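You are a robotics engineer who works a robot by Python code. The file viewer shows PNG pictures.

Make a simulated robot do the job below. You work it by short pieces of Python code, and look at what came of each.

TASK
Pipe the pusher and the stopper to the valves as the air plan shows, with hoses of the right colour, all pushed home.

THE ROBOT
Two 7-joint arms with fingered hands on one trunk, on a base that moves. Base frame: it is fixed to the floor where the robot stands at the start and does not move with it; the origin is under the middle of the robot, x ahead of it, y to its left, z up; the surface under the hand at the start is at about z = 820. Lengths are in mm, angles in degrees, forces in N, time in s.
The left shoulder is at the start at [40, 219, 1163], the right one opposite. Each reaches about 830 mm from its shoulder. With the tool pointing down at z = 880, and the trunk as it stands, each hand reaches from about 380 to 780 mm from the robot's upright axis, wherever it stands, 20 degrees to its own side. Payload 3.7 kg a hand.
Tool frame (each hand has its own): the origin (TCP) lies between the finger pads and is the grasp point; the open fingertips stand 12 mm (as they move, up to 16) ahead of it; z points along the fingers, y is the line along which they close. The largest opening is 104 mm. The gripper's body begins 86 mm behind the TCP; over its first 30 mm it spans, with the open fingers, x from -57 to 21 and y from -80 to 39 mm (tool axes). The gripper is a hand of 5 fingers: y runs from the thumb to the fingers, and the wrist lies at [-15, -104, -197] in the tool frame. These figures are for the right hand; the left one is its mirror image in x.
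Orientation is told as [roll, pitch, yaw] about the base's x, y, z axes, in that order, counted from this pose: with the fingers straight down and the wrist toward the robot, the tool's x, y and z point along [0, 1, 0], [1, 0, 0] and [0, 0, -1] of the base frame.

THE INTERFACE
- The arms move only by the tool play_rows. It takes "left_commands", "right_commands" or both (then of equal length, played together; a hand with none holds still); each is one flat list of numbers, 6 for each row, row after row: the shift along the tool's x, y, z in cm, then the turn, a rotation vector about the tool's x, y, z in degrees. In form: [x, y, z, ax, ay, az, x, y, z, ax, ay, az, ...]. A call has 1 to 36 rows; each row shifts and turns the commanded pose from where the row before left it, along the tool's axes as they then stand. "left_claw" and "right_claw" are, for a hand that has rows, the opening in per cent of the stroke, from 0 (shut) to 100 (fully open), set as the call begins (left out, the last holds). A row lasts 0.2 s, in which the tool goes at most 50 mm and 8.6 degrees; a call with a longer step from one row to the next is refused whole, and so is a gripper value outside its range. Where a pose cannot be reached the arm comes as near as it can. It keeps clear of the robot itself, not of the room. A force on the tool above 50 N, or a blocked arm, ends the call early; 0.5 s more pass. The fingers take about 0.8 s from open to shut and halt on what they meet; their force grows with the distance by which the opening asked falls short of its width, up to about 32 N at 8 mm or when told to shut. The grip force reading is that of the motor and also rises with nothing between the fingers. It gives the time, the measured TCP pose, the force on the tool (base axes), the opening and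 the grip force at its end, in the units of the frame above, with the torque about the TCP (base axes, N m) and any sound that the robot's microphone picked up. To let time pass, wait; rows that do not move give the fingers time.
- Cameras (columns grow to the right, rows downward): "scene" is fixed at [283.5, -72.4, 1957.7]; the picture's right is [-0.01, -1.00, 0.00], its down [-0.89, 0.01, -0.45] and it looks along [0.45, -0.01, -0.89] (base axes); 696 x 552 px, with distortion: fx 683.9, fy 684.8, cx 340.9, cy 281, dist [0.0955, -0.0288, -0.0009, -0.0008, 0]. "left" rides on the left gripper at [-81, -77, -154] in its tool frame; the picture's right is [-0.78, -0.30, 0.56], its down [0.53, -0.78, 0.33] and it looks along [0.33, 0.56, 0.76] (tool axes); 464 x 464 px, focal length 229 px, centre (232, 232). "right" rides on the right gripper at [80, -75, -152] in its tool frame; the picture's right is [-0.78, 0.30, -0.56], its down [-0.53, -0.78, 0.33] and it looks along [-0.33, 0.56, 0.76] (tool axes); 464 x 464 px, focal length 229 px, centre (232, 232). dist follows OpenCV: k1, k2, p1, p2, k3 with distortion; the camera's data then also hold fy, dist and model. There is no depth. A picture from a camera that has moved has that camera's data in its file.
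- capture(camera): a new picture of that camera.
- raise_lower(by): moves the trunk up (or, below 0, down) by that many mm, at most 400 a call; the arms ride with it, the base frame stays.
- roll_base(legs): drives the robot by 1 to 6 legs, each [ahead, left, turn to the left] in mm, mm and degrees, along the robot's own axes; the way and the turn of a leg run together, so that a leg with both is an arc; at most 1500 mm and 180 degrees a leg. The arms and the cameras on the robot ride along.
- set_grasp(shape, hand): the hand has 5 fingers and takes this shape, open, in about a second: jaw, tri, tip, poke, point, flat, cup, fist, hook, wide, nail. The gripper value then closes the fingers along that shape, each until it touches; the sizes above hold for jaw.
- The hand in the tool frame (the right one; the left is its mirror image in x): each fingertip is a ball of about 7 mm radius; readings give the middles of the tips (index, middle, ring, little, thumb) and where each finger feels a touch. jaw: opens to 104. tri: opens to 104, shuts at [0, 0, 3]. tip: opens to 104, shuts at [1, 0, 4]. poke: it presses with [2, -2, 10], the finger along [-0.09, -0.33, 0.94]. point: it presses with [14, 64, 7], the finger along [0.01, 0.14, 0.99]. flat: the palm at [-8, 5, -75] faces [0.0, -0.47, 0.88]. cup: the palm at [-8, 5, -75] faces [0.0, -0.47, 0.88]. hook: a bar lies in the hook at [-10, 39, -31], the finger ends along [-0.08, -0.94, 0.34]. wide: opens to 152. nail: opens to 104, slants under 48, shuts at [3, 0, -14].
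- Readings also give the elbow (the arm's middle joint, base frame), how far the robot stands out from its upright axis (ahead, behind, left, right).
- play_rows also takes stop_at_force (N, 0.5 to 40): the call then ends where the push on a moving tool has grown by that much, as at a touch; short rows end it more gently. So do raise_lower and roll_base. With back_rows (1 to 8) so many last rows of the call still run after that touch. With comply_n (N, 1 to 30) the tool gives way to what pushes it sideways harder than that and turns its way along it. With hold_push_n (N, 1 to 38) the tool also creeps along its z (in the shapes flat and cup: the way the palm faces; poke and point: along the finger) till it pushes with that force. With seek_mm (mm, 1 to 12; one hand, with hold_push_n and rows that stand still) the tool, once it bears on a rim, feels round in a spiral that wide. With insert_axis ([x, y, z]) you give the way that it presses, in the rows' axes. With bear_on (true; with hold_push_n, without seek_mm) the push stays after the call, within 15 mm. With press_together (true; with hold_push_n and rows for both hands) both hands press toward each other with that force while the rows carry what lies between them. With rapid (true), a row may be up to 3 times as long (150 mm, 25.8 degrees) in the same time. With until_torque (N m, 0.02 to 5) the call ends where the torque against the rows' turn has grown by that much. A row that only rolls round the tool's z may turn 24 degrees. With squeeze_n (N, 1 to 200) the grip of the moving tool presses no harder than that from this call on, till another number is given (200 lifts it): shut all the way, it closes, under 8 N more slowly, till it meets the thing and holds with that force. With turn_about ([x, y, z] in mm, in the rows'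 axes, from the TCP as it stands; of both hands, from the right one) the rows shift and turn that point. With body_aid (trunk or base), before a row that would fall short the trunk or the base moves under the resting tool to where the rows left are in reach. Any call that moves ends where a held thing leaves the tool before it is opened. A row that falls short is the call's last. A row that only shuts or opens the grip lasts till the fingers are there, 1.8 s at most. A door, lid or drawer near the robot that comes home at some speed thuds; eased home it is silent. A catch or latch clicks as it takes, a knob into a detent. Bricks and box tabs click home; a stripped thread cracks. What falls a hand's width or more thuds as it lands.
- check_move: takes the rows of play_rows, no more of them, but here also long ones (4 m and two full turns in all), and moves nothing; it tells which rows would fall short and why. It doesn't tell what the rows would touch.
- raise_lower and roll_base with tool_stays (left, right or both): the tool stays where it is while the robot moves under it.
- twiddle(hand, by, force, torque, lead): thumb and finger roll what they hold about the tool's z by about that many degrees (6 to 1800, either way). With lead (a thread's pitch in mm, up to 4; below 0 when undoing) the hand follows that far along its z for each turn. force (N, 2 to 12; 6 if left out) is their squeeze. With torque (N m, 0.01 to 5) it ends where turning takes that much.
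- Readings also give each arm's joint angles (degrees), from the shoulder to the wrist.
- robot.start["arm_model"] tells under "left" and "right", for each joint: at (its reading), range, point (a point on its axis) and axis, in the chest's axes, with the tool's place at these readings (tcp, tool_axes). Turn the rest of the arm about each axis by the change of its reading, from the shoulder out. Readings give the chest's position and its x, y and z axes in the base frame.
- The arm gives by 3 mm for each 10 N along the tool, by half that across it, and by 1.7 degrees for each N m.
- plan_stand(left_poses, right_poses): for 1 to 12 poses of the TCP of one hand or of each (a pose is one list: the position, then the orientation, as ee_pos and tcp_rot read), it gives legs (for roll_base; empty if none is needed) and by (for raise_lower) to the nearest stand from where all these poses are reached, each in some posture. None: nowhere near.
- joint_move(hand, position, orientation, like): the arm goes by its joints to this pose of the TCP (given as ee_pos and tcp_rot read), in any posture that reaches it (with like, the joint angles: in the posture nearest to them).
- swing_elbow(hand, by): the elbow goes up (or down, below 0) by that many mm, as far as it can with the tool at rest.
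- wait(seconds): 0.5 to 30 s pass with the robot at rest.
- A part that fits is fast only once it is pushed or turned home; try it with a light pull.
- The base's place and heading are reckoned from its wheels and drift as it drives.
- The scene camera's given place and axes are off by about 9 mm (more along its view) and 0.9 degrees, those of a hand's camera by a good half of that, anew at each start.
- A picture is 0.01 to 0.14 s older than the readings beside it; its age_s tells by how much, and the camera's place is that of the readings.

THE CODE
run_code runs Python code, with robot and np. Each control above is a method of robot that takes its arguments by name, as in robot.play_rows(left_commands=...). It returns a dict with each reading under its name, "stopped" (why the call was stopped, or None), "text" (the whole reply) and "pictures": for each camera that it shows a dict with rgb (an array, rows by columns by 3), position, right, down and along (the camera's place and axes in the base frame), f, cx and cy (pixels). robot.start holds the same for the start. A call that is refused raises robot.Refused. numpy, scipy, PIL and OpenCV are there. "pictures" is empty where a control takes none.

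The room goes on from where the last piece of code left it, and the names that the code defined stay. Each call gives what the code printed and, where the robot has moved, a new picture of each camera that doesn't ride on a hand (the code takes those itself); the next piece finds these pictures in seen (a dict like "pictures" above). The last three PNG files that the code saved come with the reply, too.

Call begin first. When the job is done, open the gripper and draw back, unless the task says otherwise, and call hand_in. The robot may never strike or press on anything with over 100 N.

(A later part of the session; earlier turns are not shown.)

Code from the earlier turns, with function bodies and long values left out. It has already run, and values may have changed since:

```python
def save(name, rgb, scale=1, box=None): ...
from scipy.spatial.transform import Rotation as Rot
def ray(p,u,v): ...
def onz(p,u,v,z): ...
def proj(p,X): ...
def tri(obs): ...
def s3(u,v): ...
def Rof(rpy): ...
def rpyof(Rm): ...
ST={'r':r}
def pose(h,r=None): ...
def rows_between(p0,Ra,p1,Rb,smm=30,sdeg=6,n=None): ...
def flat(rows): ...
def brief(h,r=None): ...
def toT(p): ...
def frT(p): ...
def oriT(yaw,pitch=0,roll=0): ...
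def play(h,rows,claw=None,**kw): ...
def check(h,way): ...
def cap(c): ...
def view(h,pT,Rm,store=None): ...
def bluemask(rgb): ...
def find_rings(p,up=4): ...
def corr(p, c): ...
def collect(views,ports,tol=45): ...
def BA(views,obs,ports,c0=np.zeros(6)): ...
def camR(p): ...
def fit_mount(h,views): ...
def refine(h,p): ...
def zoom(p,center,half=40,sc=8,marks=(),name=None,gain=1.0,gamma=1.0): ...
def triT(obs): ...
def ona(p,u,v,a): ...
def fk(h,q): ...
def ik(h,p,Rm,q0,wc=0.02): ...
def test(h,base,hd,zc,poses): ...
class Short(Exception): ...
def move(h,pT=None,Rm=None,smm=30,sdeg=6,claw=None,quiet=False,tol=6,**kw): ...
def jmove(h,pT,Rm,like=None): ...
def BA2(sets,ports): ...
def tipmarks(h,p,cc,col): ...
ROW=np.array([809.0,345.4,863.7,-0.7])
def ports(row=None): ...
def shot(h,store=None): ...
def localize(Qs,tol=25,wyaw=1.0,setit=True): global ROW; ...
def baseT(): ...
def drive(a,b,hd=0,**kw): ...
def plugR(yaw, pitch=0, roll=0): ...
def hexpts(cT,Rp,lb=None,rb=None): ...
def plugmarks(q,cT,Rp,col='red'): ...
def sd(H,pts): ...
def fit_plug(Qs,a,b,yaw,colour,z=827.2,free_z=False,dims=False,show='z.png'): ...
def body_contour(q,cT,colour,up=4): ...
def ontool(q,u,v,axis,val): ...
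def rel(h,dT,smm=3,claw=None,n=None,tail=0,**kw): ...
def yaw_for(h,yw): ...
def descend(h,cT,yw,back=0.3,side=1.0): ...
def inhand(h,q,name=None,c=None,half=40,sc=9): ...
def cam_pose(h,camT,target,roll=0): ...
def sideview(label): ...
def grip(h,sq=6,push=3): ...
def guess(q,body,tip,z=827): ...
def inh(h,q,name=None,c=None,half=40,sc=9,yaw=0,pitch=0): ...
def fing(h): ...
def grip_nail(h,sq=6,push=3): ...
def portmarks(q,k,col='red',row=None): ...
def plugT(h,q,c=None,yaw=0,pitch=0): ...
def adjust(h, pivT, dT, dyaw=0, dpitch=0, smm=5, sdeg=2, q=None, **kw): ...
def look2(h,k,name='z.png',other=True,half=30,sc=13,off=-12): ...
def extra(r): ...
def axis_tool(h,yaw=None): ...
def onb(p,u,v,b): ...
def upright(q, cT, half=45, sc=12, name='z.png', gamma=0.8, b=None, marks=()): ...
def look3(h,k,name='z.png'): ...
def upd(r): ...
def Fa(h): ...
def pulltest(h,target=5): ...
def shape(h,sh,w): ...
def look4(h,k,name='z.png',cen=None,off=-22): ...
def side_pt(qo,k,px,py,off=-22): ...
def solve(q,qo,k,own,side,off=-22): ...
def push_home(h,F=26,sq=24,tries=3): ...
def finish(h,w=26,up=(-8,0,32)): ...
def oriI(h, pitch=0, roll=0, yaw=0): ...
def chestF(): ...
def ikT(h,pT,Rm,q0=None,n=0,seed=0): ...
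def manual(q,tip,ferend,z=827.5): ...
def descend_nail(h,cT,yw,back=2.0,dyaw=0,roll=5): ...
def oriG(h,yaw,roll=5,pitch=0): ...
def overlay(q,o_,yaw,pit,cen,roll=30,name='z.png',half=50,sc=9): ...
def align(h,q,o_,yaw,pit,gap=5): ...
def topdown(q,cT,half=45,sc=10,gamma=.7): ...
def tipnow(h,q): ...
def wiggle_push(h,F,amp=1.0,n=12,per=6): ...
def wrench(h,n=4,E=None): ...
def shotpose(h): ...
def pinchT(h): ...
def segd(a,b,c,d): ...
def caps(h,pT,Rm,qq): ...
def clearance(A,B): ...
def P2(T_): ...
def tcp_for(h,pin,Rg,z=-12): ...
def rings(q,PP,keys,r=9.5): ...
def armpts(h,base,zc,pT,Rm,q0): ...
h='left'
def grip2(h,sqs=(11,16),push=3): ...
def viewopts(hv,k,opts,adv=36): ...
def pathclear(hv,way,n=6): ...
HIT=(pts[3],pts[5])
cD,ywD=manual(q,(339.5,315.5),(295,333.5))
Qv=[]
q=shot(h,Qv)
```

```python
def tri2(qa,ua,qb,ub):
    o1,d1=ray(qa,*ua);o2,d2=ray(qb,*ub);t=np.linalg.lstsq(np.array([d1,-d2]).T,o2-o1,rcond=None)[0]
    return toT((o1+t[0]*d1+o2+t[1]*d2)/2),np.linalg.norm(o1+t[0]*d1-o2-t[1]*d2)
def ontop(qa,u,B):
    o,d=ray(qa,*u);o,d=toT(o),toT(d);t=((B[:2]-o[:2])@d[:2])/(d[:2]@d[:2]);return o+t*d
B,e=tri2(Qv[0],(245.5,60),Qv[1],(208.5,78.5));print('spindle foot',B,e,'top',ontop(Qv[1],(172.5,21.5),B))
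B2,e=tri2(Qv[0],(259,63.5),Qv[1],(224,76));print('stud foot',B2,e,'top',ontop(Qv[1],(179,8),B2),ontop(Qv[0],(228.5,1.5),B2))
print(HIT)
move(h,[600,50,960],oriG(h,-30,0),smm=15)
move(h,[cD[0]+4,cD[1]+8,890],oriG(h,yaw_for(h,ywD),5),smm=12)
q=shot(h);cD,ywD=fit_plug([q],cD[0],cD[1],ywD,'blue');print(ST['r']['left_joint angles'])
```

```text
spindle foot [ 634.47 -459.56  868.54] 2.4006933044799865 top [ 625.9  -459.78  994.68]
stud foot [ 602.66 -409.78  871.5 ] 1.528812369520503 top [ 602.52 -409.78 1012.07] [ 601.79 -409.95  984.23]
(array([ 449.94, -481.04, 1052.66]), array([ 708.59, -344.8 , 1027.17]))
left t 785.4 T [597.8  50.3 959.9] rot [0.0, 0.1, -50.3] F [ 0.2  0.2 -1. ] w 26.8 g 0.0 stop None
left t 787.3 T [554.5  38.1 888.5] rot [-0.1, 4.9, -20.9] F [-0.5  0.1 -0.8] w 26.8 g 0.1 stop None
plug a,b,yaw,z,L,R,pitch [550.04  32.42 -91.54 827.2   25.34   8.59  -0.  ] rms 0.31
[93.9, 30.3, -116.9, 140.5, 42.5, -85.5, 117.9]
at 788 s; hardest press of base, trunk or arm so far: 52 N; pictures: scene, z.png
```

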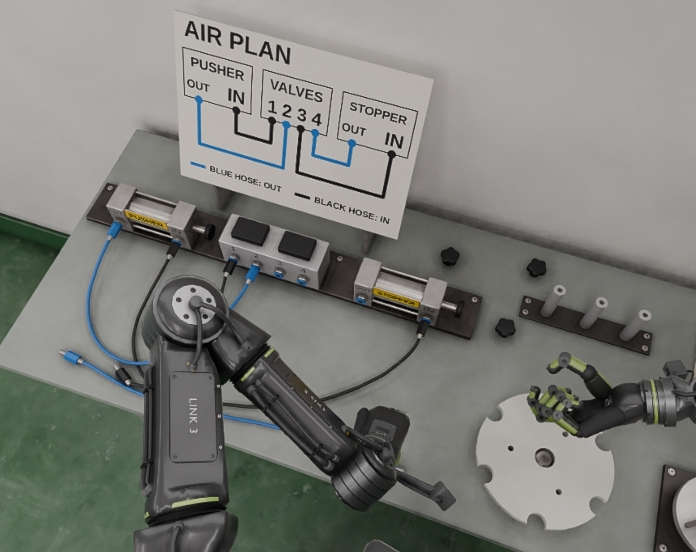

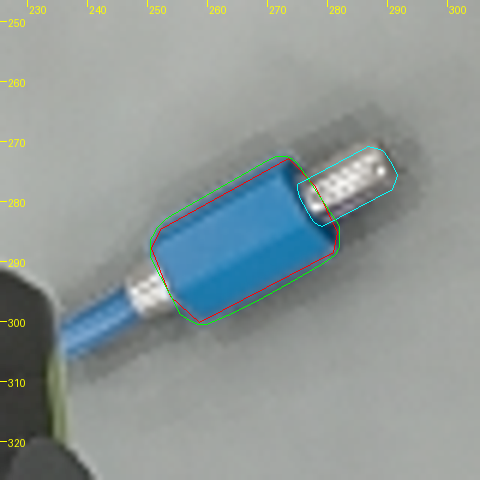

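```python
r=descend_nail(h,cD,ywD,back=2.5,roll=4)
q=shot(h);inh(h,q,'y.png');print('pinch',toT(q['tcp']+q['R']@np.array([-2.5,-0.7,-14])),toT(q['tcp']))
if toT(ST['r']['left_ee_pos'])[2]<815.5: q=grip2(h)
```

```text
left t 790.4 T [551.7  39.1 836.7] rot [0.0, 3.9, -21.6] F [-0.5  0.4 -0.1] w 26.8 g 0.0 stop None
err [-1.45 -1.43]
left t 792.3 T [550.8  37.4 819.6] rot [-0.1, 3.9, -21.6] F [0.6 0.3 0.1] w 26.8 g 0.0 stop None
left t 794.5 T [548.1  38.6 814.8] rot [-0.1, 3.9, -21.6] F [-1.5 -0.2  0.8] w 26.7 g 0.1 stop stopped in row 8 (left hand): the force on the tool changed by as much as was asked; the commanded pose now lies on the row's line, as far along as the tool got
  tips [[-1.6, 19.8, -14.2], [-2.2, -20.9, -15.2]] touch [[-5.5, 22.6, -7.2], None, None, None, None]
pinch [549.14  36.82 829.3 ] [548.97  39.31 815.28]
left t 797.3 T [548.3  39.  814.5] rot [-0.1, 3.9, -21.5] F [-0.2  0.4  3.2] w 10.7 g 6.5 stop None
  tips [[-3.9, 11.0, -13.6], [-2.9, -13.7, -15.0]] touch [[-4.1, 8.0, -14.2], None, None, None, [-3.3, -9.3, -13.9]]
left t 798.4 T [550.   39.5 819.7] rot [0.0, 3.9, -21.5] F [ 0.   0.  -0.2] w 10.6 g 6.6 stop None
  tips [[-4.0, 12.2, -13.0], [-2.9, -13.7, -15.0]] touch [[-3.8, 7.4, -15.0], None, None, None, [-3.1, -9.3, -13.2]]
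left t 800.7 T [549.9  39.4 819.6] rot [0.0, 3.9, -21.5] F [-0.3 -0.   0.1] w 10.0 g 11.2 stop None
  tips [[-3.5, 11.2, -13.4], [-2.9, -13.7, -15.0]] touch [[-2.9, 7.0, -14.7], None, None, None, [-2.9, -9.0, -13.7]]
left t 802.5 T [549.9  39.4 819.6] rot [0.0, 3.9, -21.5] F [ 0.3  0.6 -0.2] w 9.3 g 16.4 stop None
  tips [[-3.5, 11.2, -13.4], [-2.9, -13.7, -15.0]] touch [[-3.8, 6.7, -13.6], None, None, None, [-3.1, -9.5, -14.5]]
at 803 s; hardest press of base, trunk or arm so far: 52 N; pictures: scene, y.png, z.png
```

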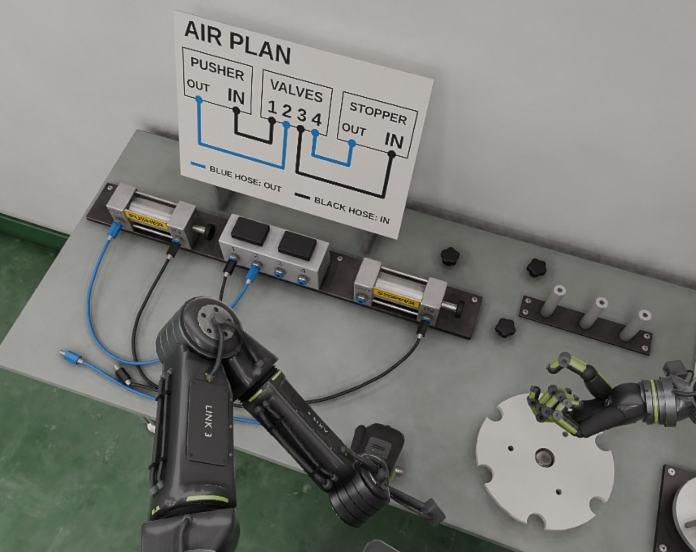

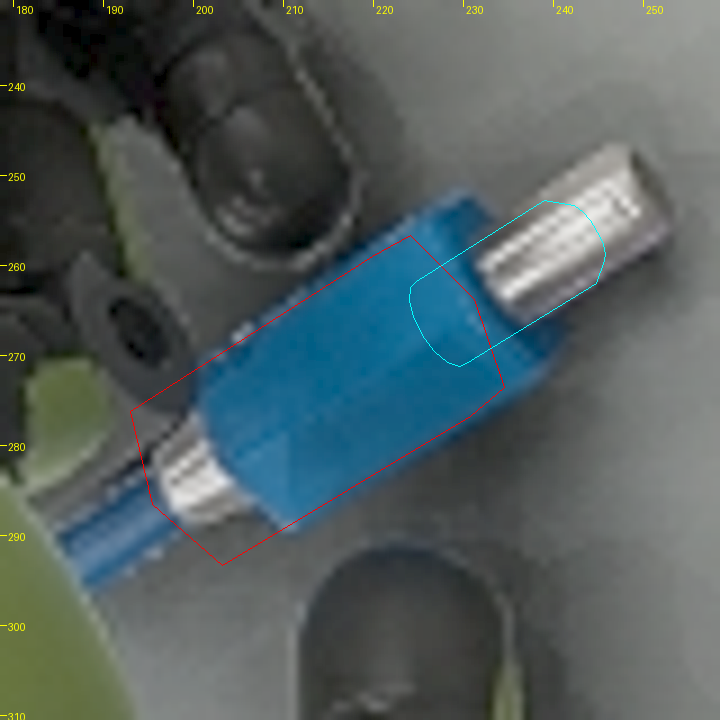

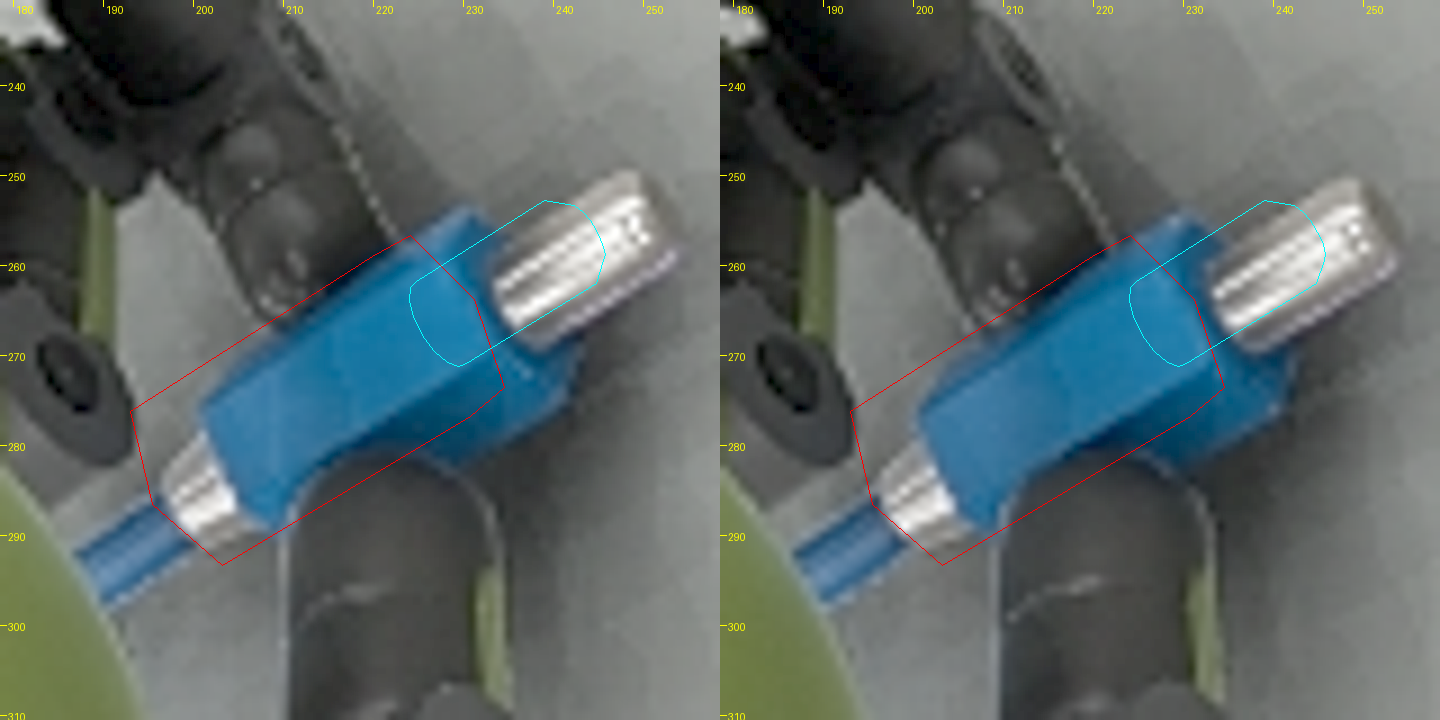

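```python
move(h,[560,42,862],oriG(h,2,4),smm=6)
move(h,[615,70,882],oriG(h,35,3),smm=8,sdeg=4);fing(h)
move(h,[685,132,870],oriG(h,75,2),smm=8,sdeg=4);fing(h)
q=shot(h);inh(h,q,'z.png');save('l.png',q['rgb'],2)
ROW[3]=-0.5
s=localize([q],wyaw=5);print(ports()['SO'])
```

```text
left t 804.5 T [560.1  40.2 860.7] rot [0.0, 4.1, -18.2] F [-0.   0.4 -0.8] w 9.2 g 15.9 stop None
left t 806.8 T [614.1  70.7 883.7] rot [0.0, 2.7, 15.1] F [ 0.2 -0.  -0.8] w 9.2 g 16.0 stop None
  tips [[-3.5, 11.2, -13.4], [-2.9, -13.7, -15.0]] touch [[-3.0, 6.9, -14.5], None, None, None, [-3.1, -8.5, -13.7]]
left t 809.7 T [686.1 131.5 867.8] rot [0.1, 2.1, 54.7] F [-0.3  0.3 -0.8] w 9.2 g 16.4 stop None
  tips [[-3.5, 11.2, -13.4], [-2.9, -13.7, -15.0]] touch [[-2.8, 7.1, -14.1], None, None, None, [-3.0, -8.6, -14.6]]
ROW [801.08 337.03 863.7   -0.5 ] change [0.   0.   0.08 0.  ] rms 1.4305125353751214e-06 []
[799.51 157.54 863.7 ]
at 810 s; hardest press of base, trunk or arm so far: 52 N; pictures: scene, z.png, l.png
```

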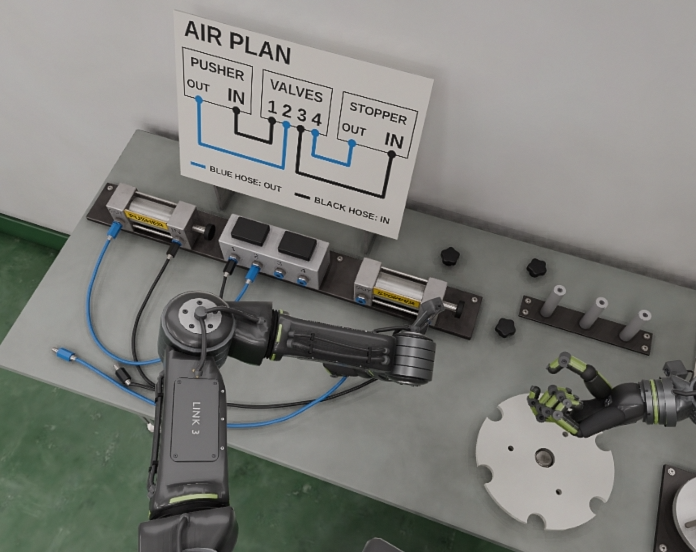

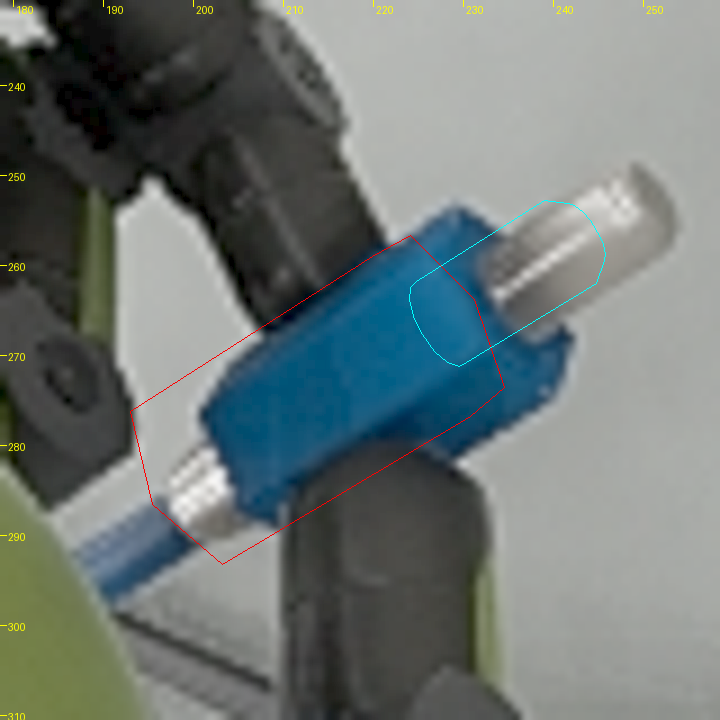

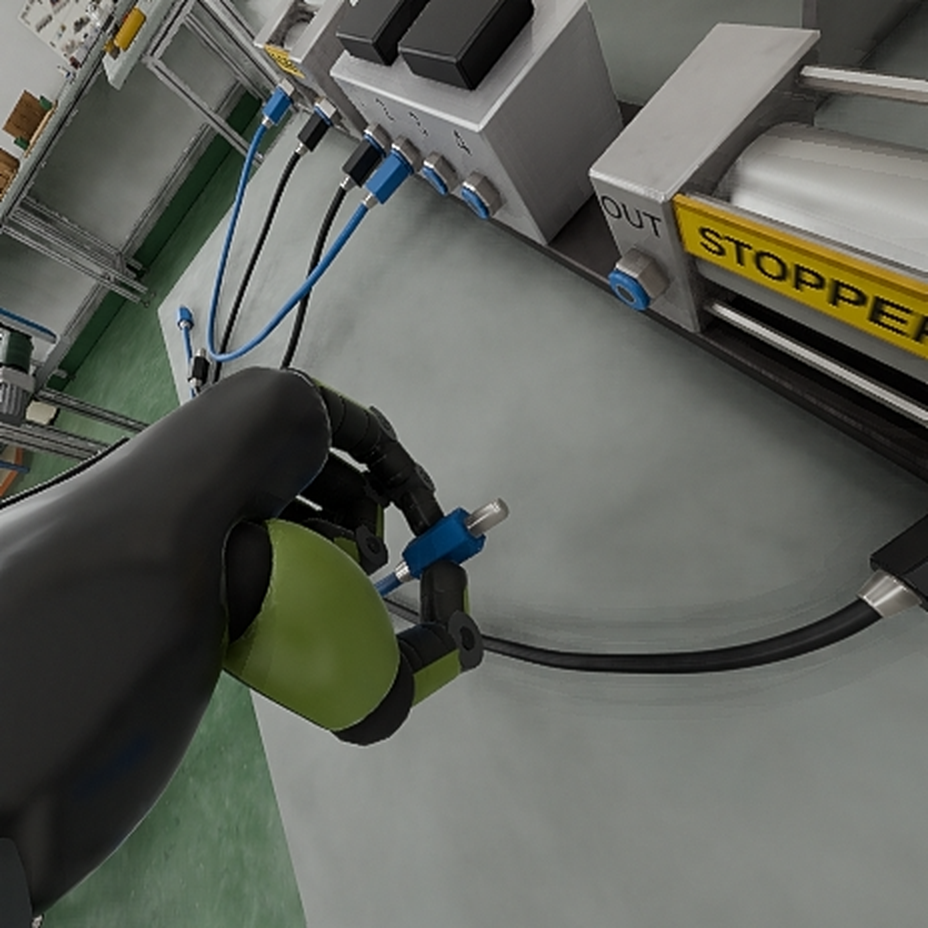

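```python
k='SO';X=toT(onz(q,312.5,146.5,864.3));print(X,ports()[k])
ROW[0]+=X[0]-ports()[k][0];ROW[1]+=X[1]-ports()[k][1]
P_=ports()[k];Rg=oriG(h,89,2,3)
move(h,tcp_for(h,P_+[-72,-3,2],Rg,-14),Rg,smm=8,sdeg=4)
move(h,tcp_for(h,P_+[-49,0,0],Rg,-14),Rg,smm=6,stop_at_force=3);fing(h)
OBS=[(np.array([630+60*np.cos(t),-460+60*np.sin(t),820]),np.array([630+60*np.cos(t),-460+60*np.sin(t),1008]),8) for t in np.linspace(0,2*np.pi,13)[:-1]]
def pathclear(hv,way,n=6):
    ho='left' if hv=='right' else 'right'
    pl,Rl=pose(ho);A0=caps(ho,toT(pl),Rl,np.array(ST['r'][ho+'_joint angles']))
    p0,Ra=pose(hv);p0=toT(p0);q0=None;out=[];ob=[]
    for p1,Rb in way:
        for t in np.linspace(0,1,n+1)[1:]:
            pT=p0+(np.array(p1)-p0)*t;Rv=Ra@Rot.from_rotvec(Rot.from_matrix(Ra.T@Rb).as_rotvec()*t).as_matrix()
            s=ikT(hv,pT,Rv,q0)
            if not s: out.append(-999);continue
            q0=s[0][1];B=caps(hv,pT,Rv,q0);out.append(round(clearance(A0,B)));ob.append(round(clearance(OBS,B)))
        p0,Ra=np.array(p1,float),Rb
    print('clear',out,'spindle',ob,'last elbow',np.round(s[0][2]) if s else None)
    return out,ob
VP4,VR4=cam_pose('right',np.array([772,-150,935.]),[630,157,912],-165);print(VP4)
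way=[(np.array([690,-60,1015]),VR4),(VP4,VR4)]
pathclear('right',way)
```

```text
[801.01 160.3  864.3 ] [799.51 157.54 863.7 ]
left t 812.0 T [725.6 158.7 851.8] rot [3.0, 2.3, 69.4] F [ 0.8 -0.7  0.4] w 9.2 g 15.8 stop None
left t 813.2 T [747.8 162.2 850.6] rot [3.0, 2.2, 69.5] F [0.1 0.5 0.6] w 9.2 g 16.1 stop None
  tips [[-3.5, 11.2, -13.4], [-2.9, -13.7, -15.0]] touch [[-3.0, 7.1, -14.1], None, None, None, [-2.6, -8.3, -14.7]]
[701.92  21.66 955.96]
clear [133, 123, 113, 104, 95, 86, 76, 65, 55, 46, 40, 34] spindle [29, 28, 26, 24, 23, 23, 18, 15, 14, 15, 17, 19] last elbow [ 505. -401. 1030.]
at 813 s; hardest press of base, trunk or arm so far: 52 N; pictures: scene
```

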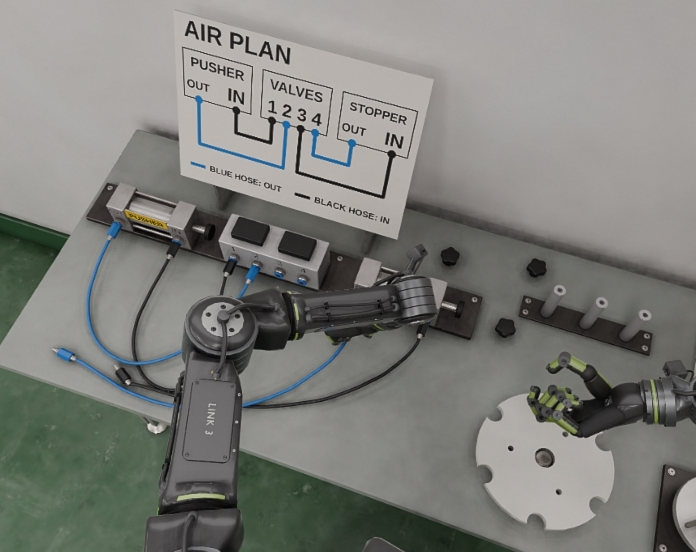

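```python
pr,Rr_=pose('right');pr=toT(pr)
def realclear(hv='right'):
    p_,R_=pose(hv);B=caps(hv,toT(p_),R_,np.array(ST['r'][hv+'_joint angles']));c=clearance(OBS,B);print('   spindle clear',round(c),'elbow',toT(ST['r'][hv+'_elbow']));return c
realclear()
pathclear('right',[(np.array([696,-20,1030]),Rr_)])
for b_ in (-95,-58,-22):
    move('right',[696,b_,1030],Rr_,smm=8)
    if realclear()<30: break
q,qo=look4(h,k)
```

```text
spindle clear 39 elbow [ 464.73 -504.37 1139.6 ]
clear [126, 109, 93, 77, 61, 46] spindle [31, 31, 30, 30, 30, 29] last elbow [ 502. -443. 1074.]
right t 814.7 T [ 695.3  -95.7 1028.6] rot [-101.6, 45.5, 138.8] F [0.5 0.3 0. ] w 28.2 g 0.0 stop None
   spindle clear 47 elbow [ 478.62 -490.48 1135.5 ]
right t 816.2 T [ 698.   -58.7 1031.6] rot [-101.6, 45.5, 138.8] F [-0.5  0.4 -0.1] w 28.2 g 0.0 stop None
   spindle clear 55 elbow [ 498.14 -474.23 1135.3 ]
right t 817.7 T [ 695.8  -20.2 1029.9] rot [-101.6, 45.5, 138.9] F [0.3 0.3 0.3] w 28.2 g 0.2 stop None
   spindle clear 60 elbow [ 512.54 -455.04 1130.1 ]
left t 818.2 T [748.1 162.8 850.5] rot [3.2, 1.8, 69.0] F [ 0.3 -0.1 -0.6] w 8.9 g 16.0 stop None
  tips [[-3.5, 11.2, -13.4], [-2.9, -13.7, -15.0]] touch [[-3.5, 6.4, -14.4], None, None, None, [-3.0, -8.8, -15.0]]
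at 818 s; hardest press of base, trunk or arm so far: 52 N; pictures: scene, z.png
```

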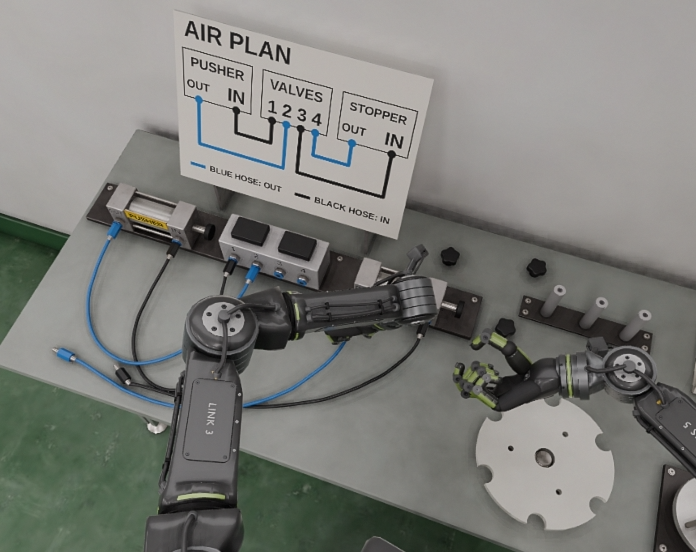

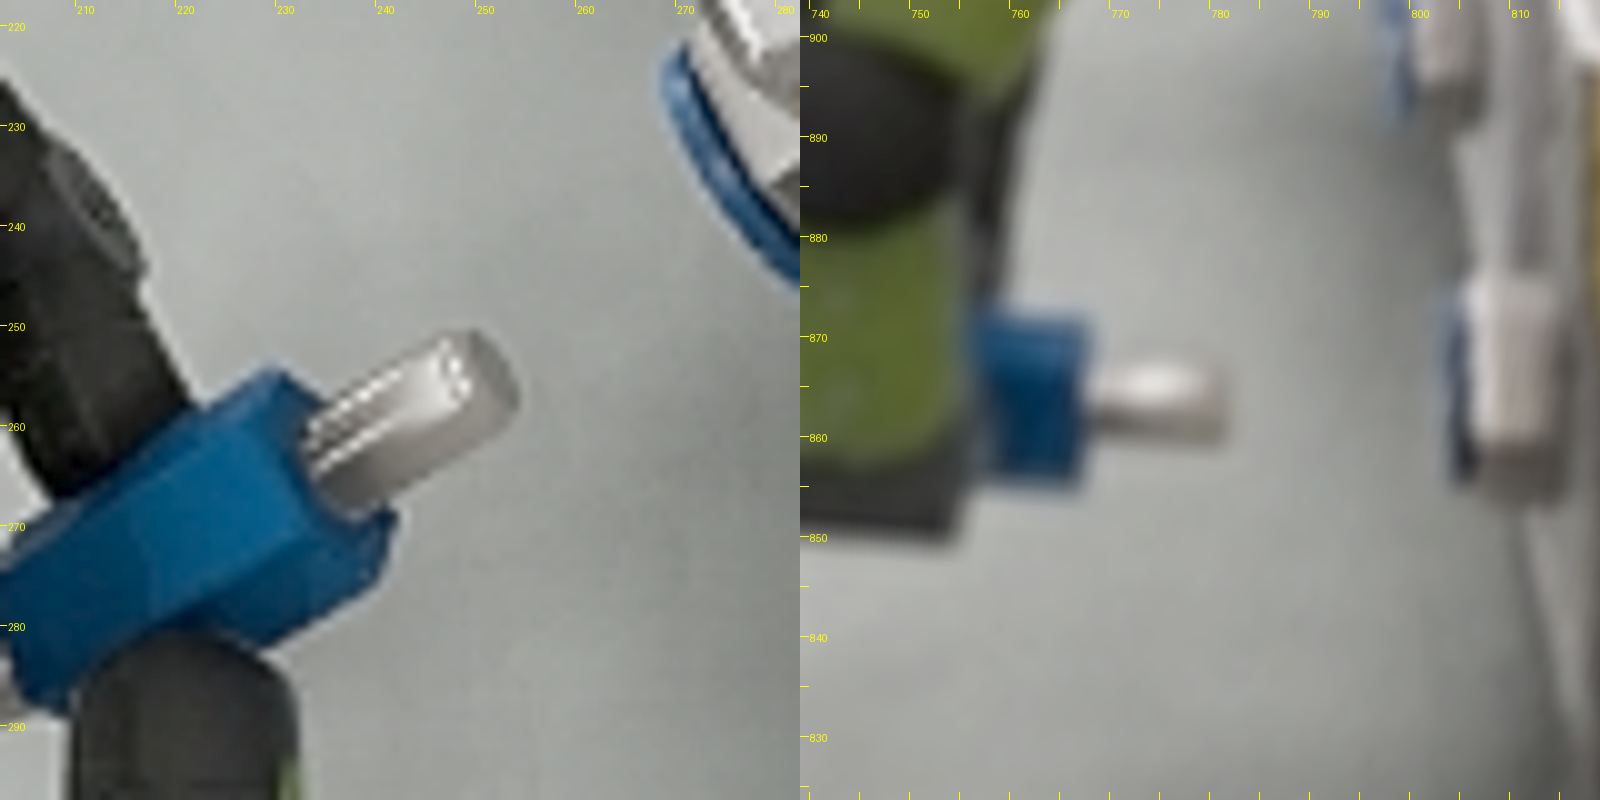

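```python
o_,yaw,pit=solve(q,qo,k,own=dict(tip=(252,254.6),root=(236.6,264.8),fer=(199.4,288.4),port=(277,234.6)),side=dict(tip=(1226,406),root=(1088,403),fer=(755,398),port=(1440,393)))
for n,px in dict(tip=(252,254.6),port=(277,234.6)).items(): o_[n]=toT(onz(q,*px,o_[n][2]))
overlay(q,o_,yaw,pit,(243,256),roll=30);
```

```text
tip [781.61 160.14 863.15] a(own)-a(side) 1.1
root [767.82 160.15 863.45] a(own)-a(side) 1.9
fer [734.42 161.25 863.52] a(own)-a(side) 0.1
port [803.1  161.44 863.94] a(own)-a(side) 0.5
yaw -1.3 pitch -0.4 port-tip [21.48  1.3   0.78] model port [801.01 160.3  863.7 ]
at 818 s; hardest press of base, trunk or arm so far: 52 N; pictures: z.png
```

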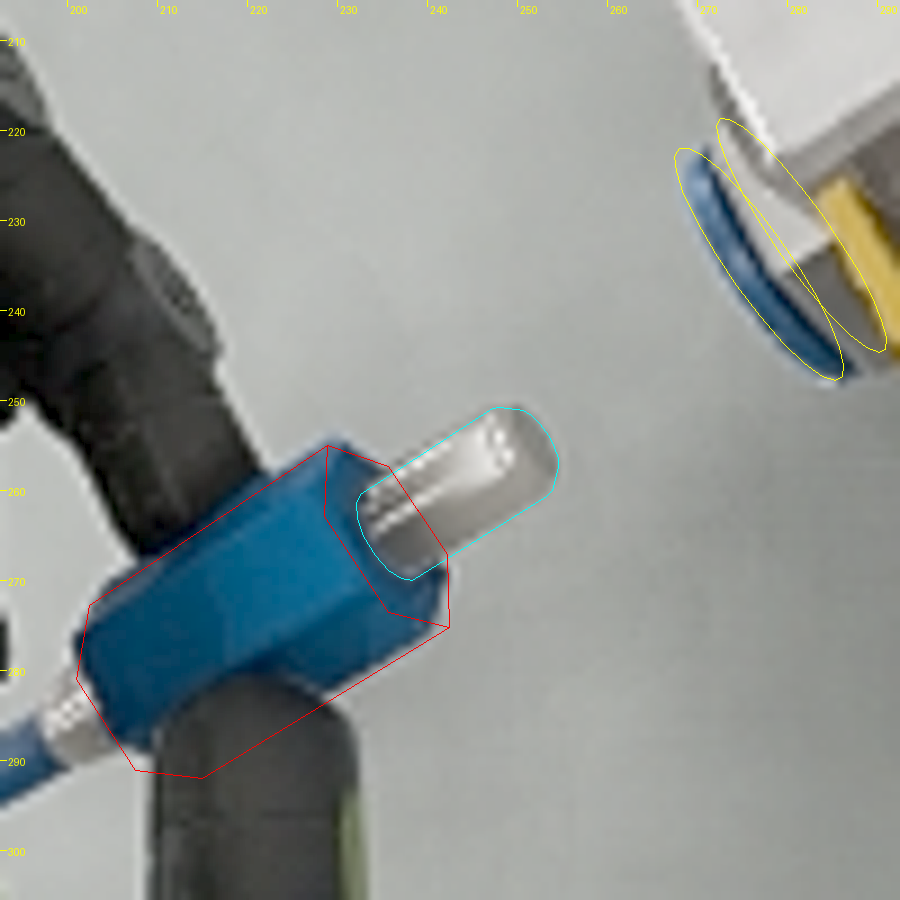

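```python
o_['port']=toT(onz(q,277.6,234.6,863.94))
align(h,q,o_,yaw,pit,gap=6)
q,qo=look4(h,k);e=tipnow(h,q)
```

```text
left t 819.4 T [765.3 162.8 850.3] rot [2.8, 2.2, 69.9] F [-0.5 -0.6  0.6] w 8.9 g 15.7 stop None
left t 819.9 T [765.2 162.6 850.2] rot [2.6, 2.1, 69.8] F [-0.1 -0.1 -0.4] w 8.9 g 15.9 stop None
  tips [[-3.5, 11.2, -13.4], [-2.9, -13.7, -15.0]] touch [[-2.4, 6.2, -13.2], None, None, None, [-3.2, -9.1, -14.0]]
   tip-port [-4.93 -1.8   1.24]
at 820 s; hardest press of base, trunk or arm so far: 52 N; pictures: scene, z.png
```

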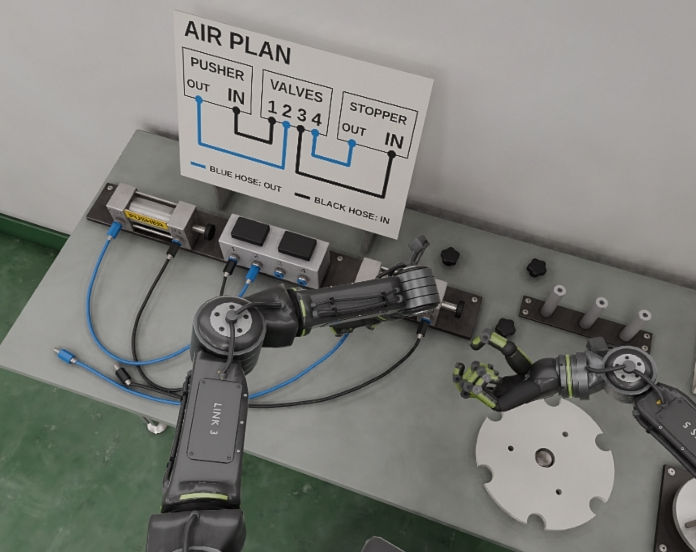

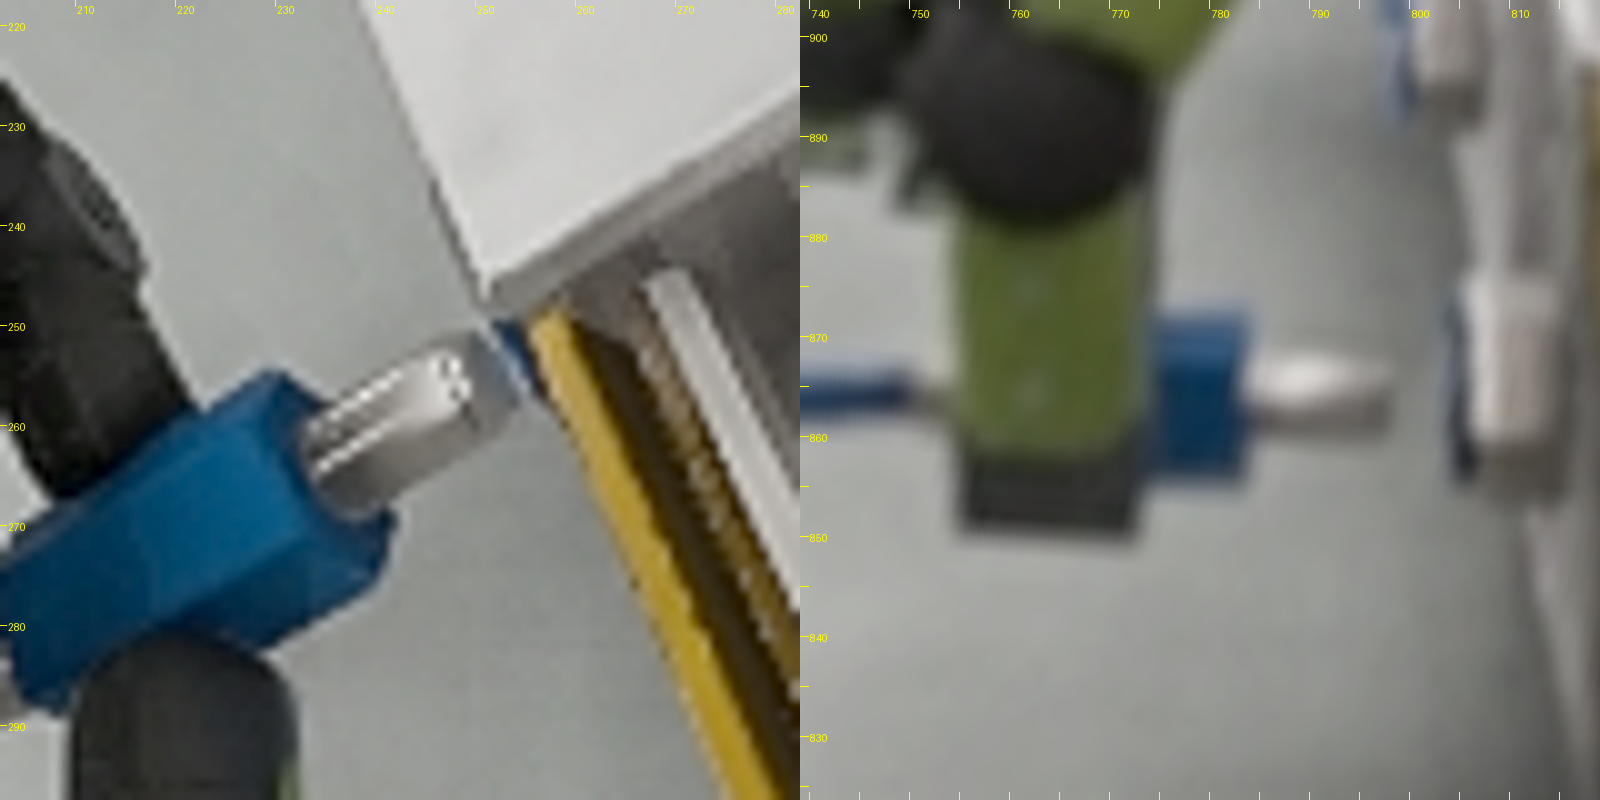

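```python
rel(h,[0,0.6,0],smm=1,tail=1)
r=rel(h,[16,-0.1,0],smm=1,stop_at_force=5)
q=shot(h);e=tipnow(h,q);wrench(h,2)
if e[0]>2.5:
    play(h,[[0]*6]*2,0,squeeze_n=20)
    r=play(h,[[0]*6]*8,hold_push_n=12,insert_axis=axis_tool(h));brief(h);fing(h)
q,qo=look4(h,k);tipnow(h,q);wrench(h,2)
```

```text
left t 820.3 T [764.1 163.7 849.4] rot [2.6, 2.1, 69.8] F [ 0.3  0.6 -0.8] w 8.9 g 16.3 stop None
left t 823.0 T [769.  163.1 849.3] rot [2.6, 2.2, 70.0] F [-3.3 -0.9 -0.8] w 8.9 g 15.8 stop stopped in row 11 (left hand): the force on the tool changed by as much as was asked; the commanded pose now lies on the row's line, as far along as the tool got
   tip-port [ 1.15 -1.07  0.66]
  F [-3.16  0.24 -0.78] T_tcp [-0.02 -0.06  0.  ] M at stem [-0.01 -0.04 -0.  ] arm [36.33 -2.46 14.35]
left t 825.2 T [769.  162.8 849.8] rot [2.8, 2.1, 70.0] F [-3.3  0.6 -0.7] w 8.9 g 15.7 stop None
  tips [[-3.5, 11.2, -13.4], [-2.9, -13.7, -15.0]] touch [[-2.4, 7.0, -14.0], None, None, None, [-2.9, -9.4, -14.4]]
   tip-port [ 1.15 -1.08  0.65]
  F [-3.44  0.52 -0.39] T_tcp [-0.01 -0.06  0.  ] M at stem [-0.01 -0.02 -0.01] arm [36.33 -2.45 14.35]
at 826 s; hardest press of base, trunk or arm so far: 52 N; pictures: scene, z.png
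```

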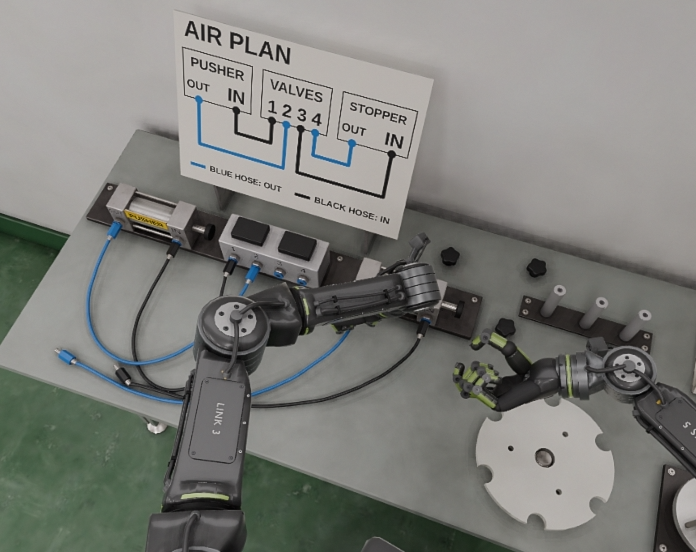

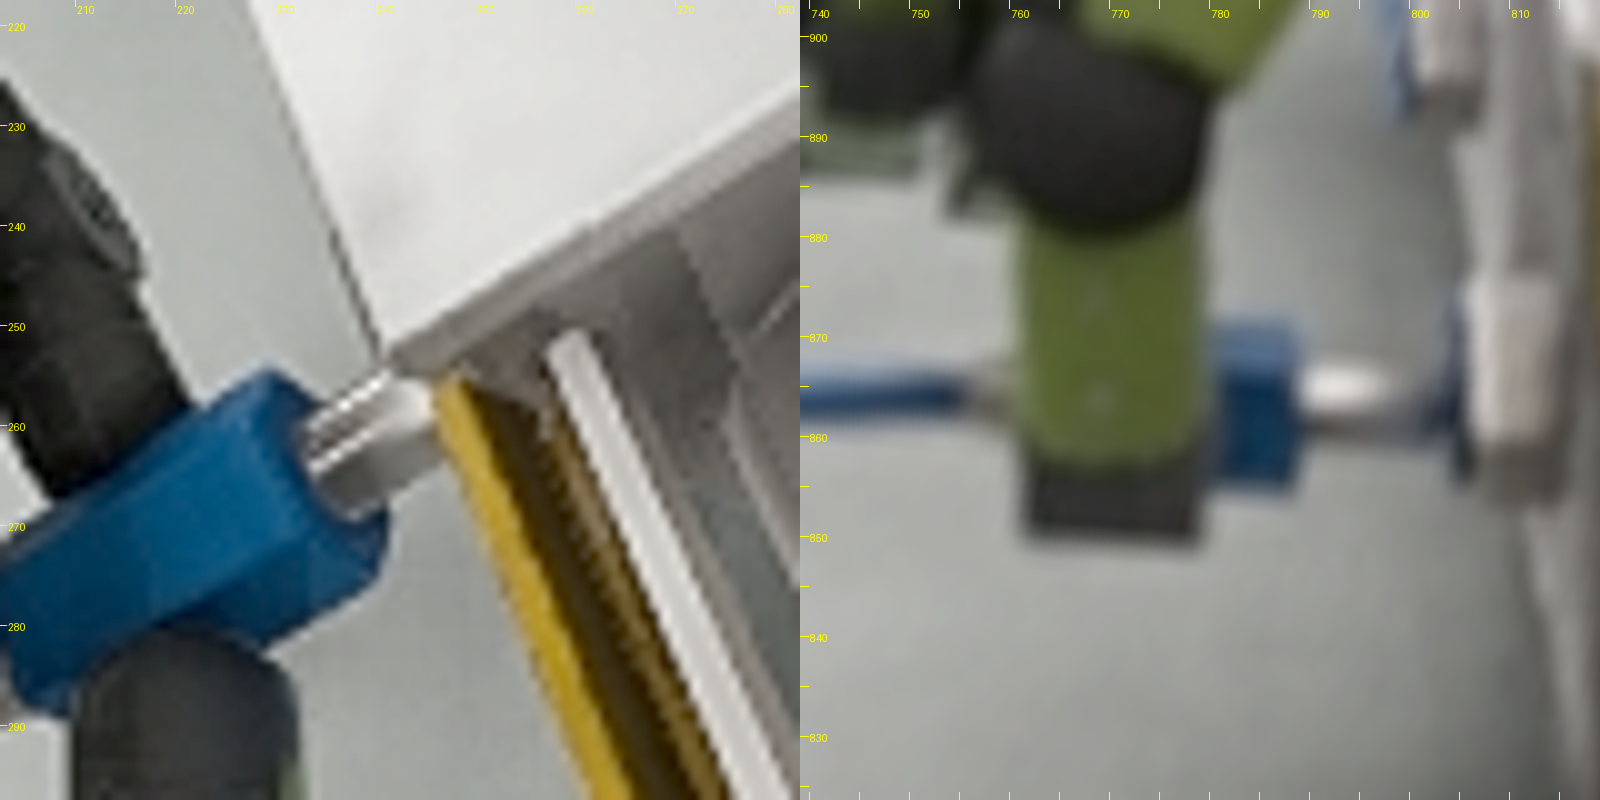

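```python
rel(h,[-4,0,0],smm=1,tail=1)
rel(h,[0,0.2,1.5],smm=1,tail=2)
q=shot(h);e=tipnow(h,q)
r=rel(h,[13,-0.1,0],smm=1,stop_at_force=5)
q,qo=look4(h,k);e=tipnow(h,q);wrench(h,2)
```

```text
left t 827.3 T [766.7 163.2 851.2] rot [2.7, 2.1, 69.9] F [-0.  -0.2 -0.1] w 8.9 g 15.9 stop None
left t 828.2 T [767.6 163.1 852.2] rot [2.7, 2.1, 70.0] F [-0.4 -0.2 -0.1] w 8.9 g 15.7 stop None
   tip-port [-3.47 -0.42  2.02]
left t 830.7 T [771.4 161.2 850.7] rot [2.7, 2.1, 69.9] F [-0.3 -0.9  0.1] w 8.9 g 15.8 stop stopped in row 7 (left hand): the force on the tool changed by as much as was asked; the commanded pose now lies on the row's line, as far along as the tool got
left t 831.2 T [771.  161.6 850.7] rot [2.7, 2.1, 69.9] F [ 0.2 -0.3 -0.4] w 8.9 g 16.3 stop None
  tips [[-3.5, 11.2, -13.4], [-2.9, -13.7, -15.0]] touch [[-3.2, 5.2, -13.7], None, None, None, [-3.0, -8.4, -13.7]]
   tip-port [ 1.38 -1.19  1.93]
  F [-0.15 -0.41 -0.08] T_tcp [ 0.02  0.02 -0.01] M at stem [0.02 0.02 0.  ] arm [36.19 -2.43 13.15]
at 832 s; hardest press of base, trunk or arm so far: 52 N; pictures: scene, z.png
```

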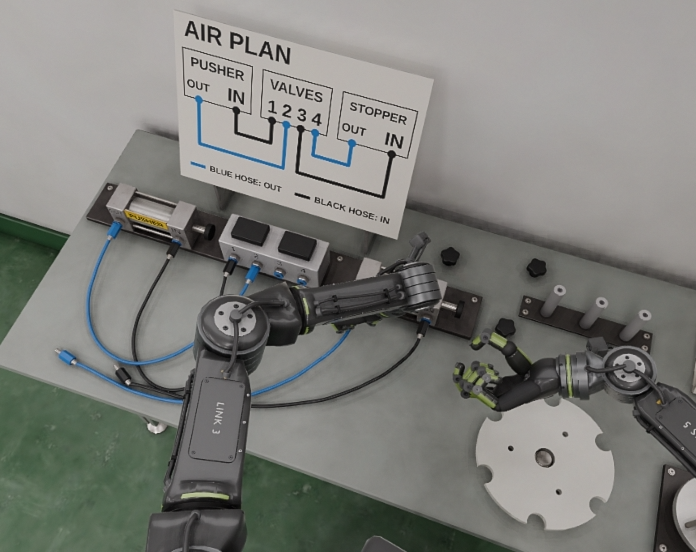

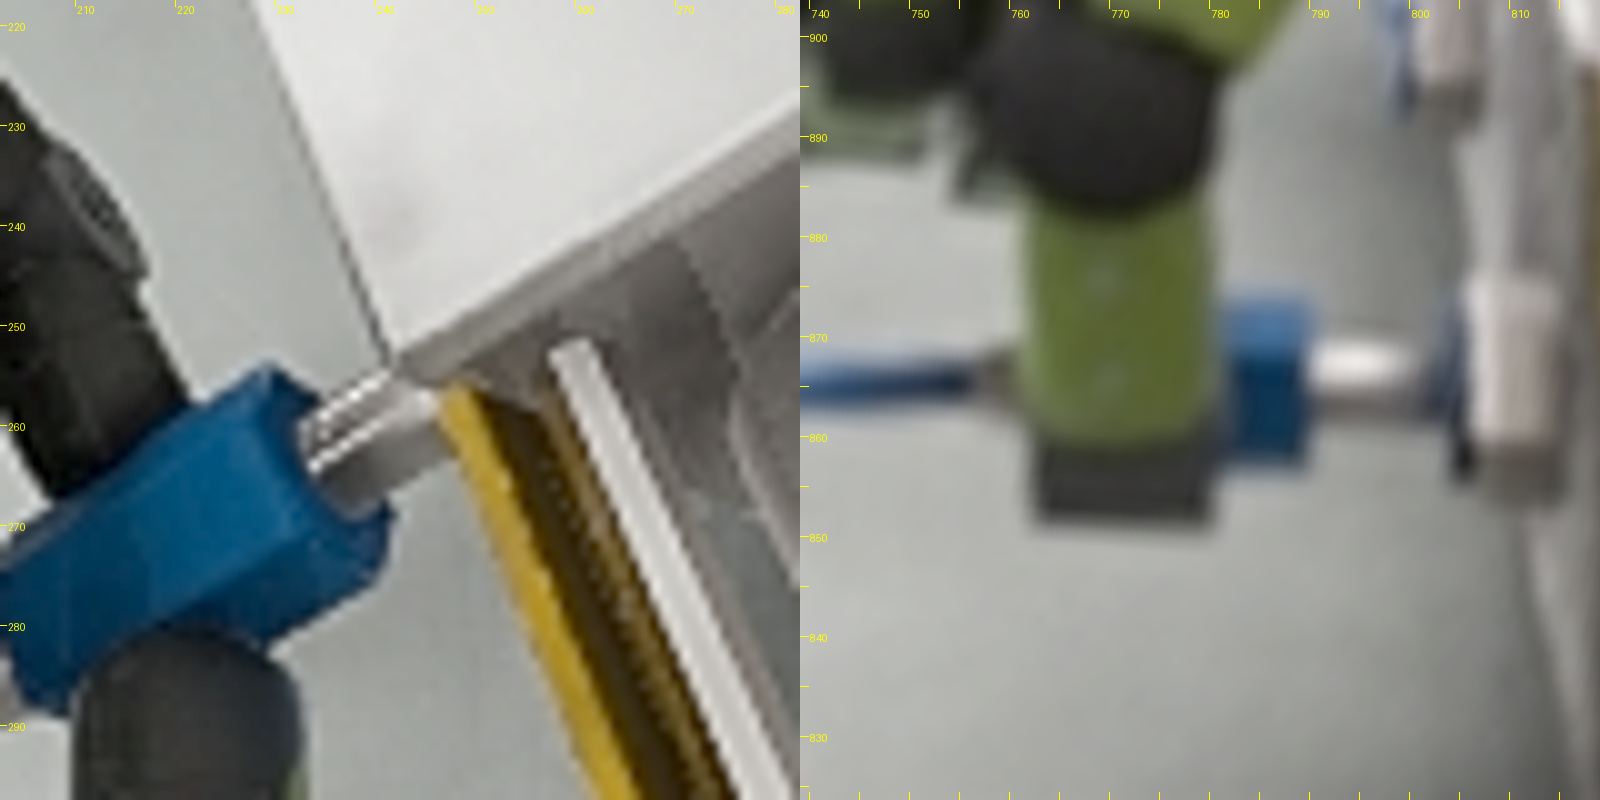

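```python
rel(h,[0,0,-0.6],smm=1,tail=1)
r=play(h,[[0]*6]*10,hold_push_n=12,seek_mm=2,insert_axis=axis_tool(h));brief(h);fing(h)
print([l for l in r['text'].split('\n') if 'seek' in l or 'sank' in l or 'felt' in l])
q,qo=look4(h,k);e=tipnow(h,q);wrench(h,2)
```

```text
left t 832.9 T [769.7 163.6 851.1] rot [2.7, 2.1, 69.9] F [-1.  -0.6 -0.3] w 8.9 g 15.7 stop None
left t 837.5 T [780.2 161.3 849.8] rot [0.5, 2.1, 69.8] F [-5.  -0.7  0.1] w 8.8 g 15.9 stop stopped in row 10 (left hand): it sank and bears again, or is held from two sides; the commanded pose is now the measured one
  tips [[-3.5, 11.2, -13.4], [-2.3, -13.9, -15.2]] touch [[-1.9, 6.2, -13.2], None, None, None, [-2.9, -9.5, -13.8]]
['stopped in row 10 (left hand): it sank and bears again, or is held from two sides; the commanded pose is now the measured one']
left t 838.0 T [780.2 161.3 849.8] rot [0.5, 2.1, 69.8] F [-5.5 -0.8 -0.3] w 8.8 g 16.2 stop None
  tips [[-3.5, 11.2, -13.4], [-2.6, -14.3, -15.1]] touch [[-1.8, 6.4, -13.3], None, None, None, [-2.9, -9.0, -14.5]]
   tip-port [ 9.99 -1.53  2.51]
  F [-5.53 -0.51  0.21] T_tcp [ 0.   -0.06 -0.01] M at stem [-0.01  0.02  0.01] arm [26.84 -2.1  13.83]
at 839 s; hardest press of base, trunk or arm so far: 52 N; pictures: scene, z.png
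```

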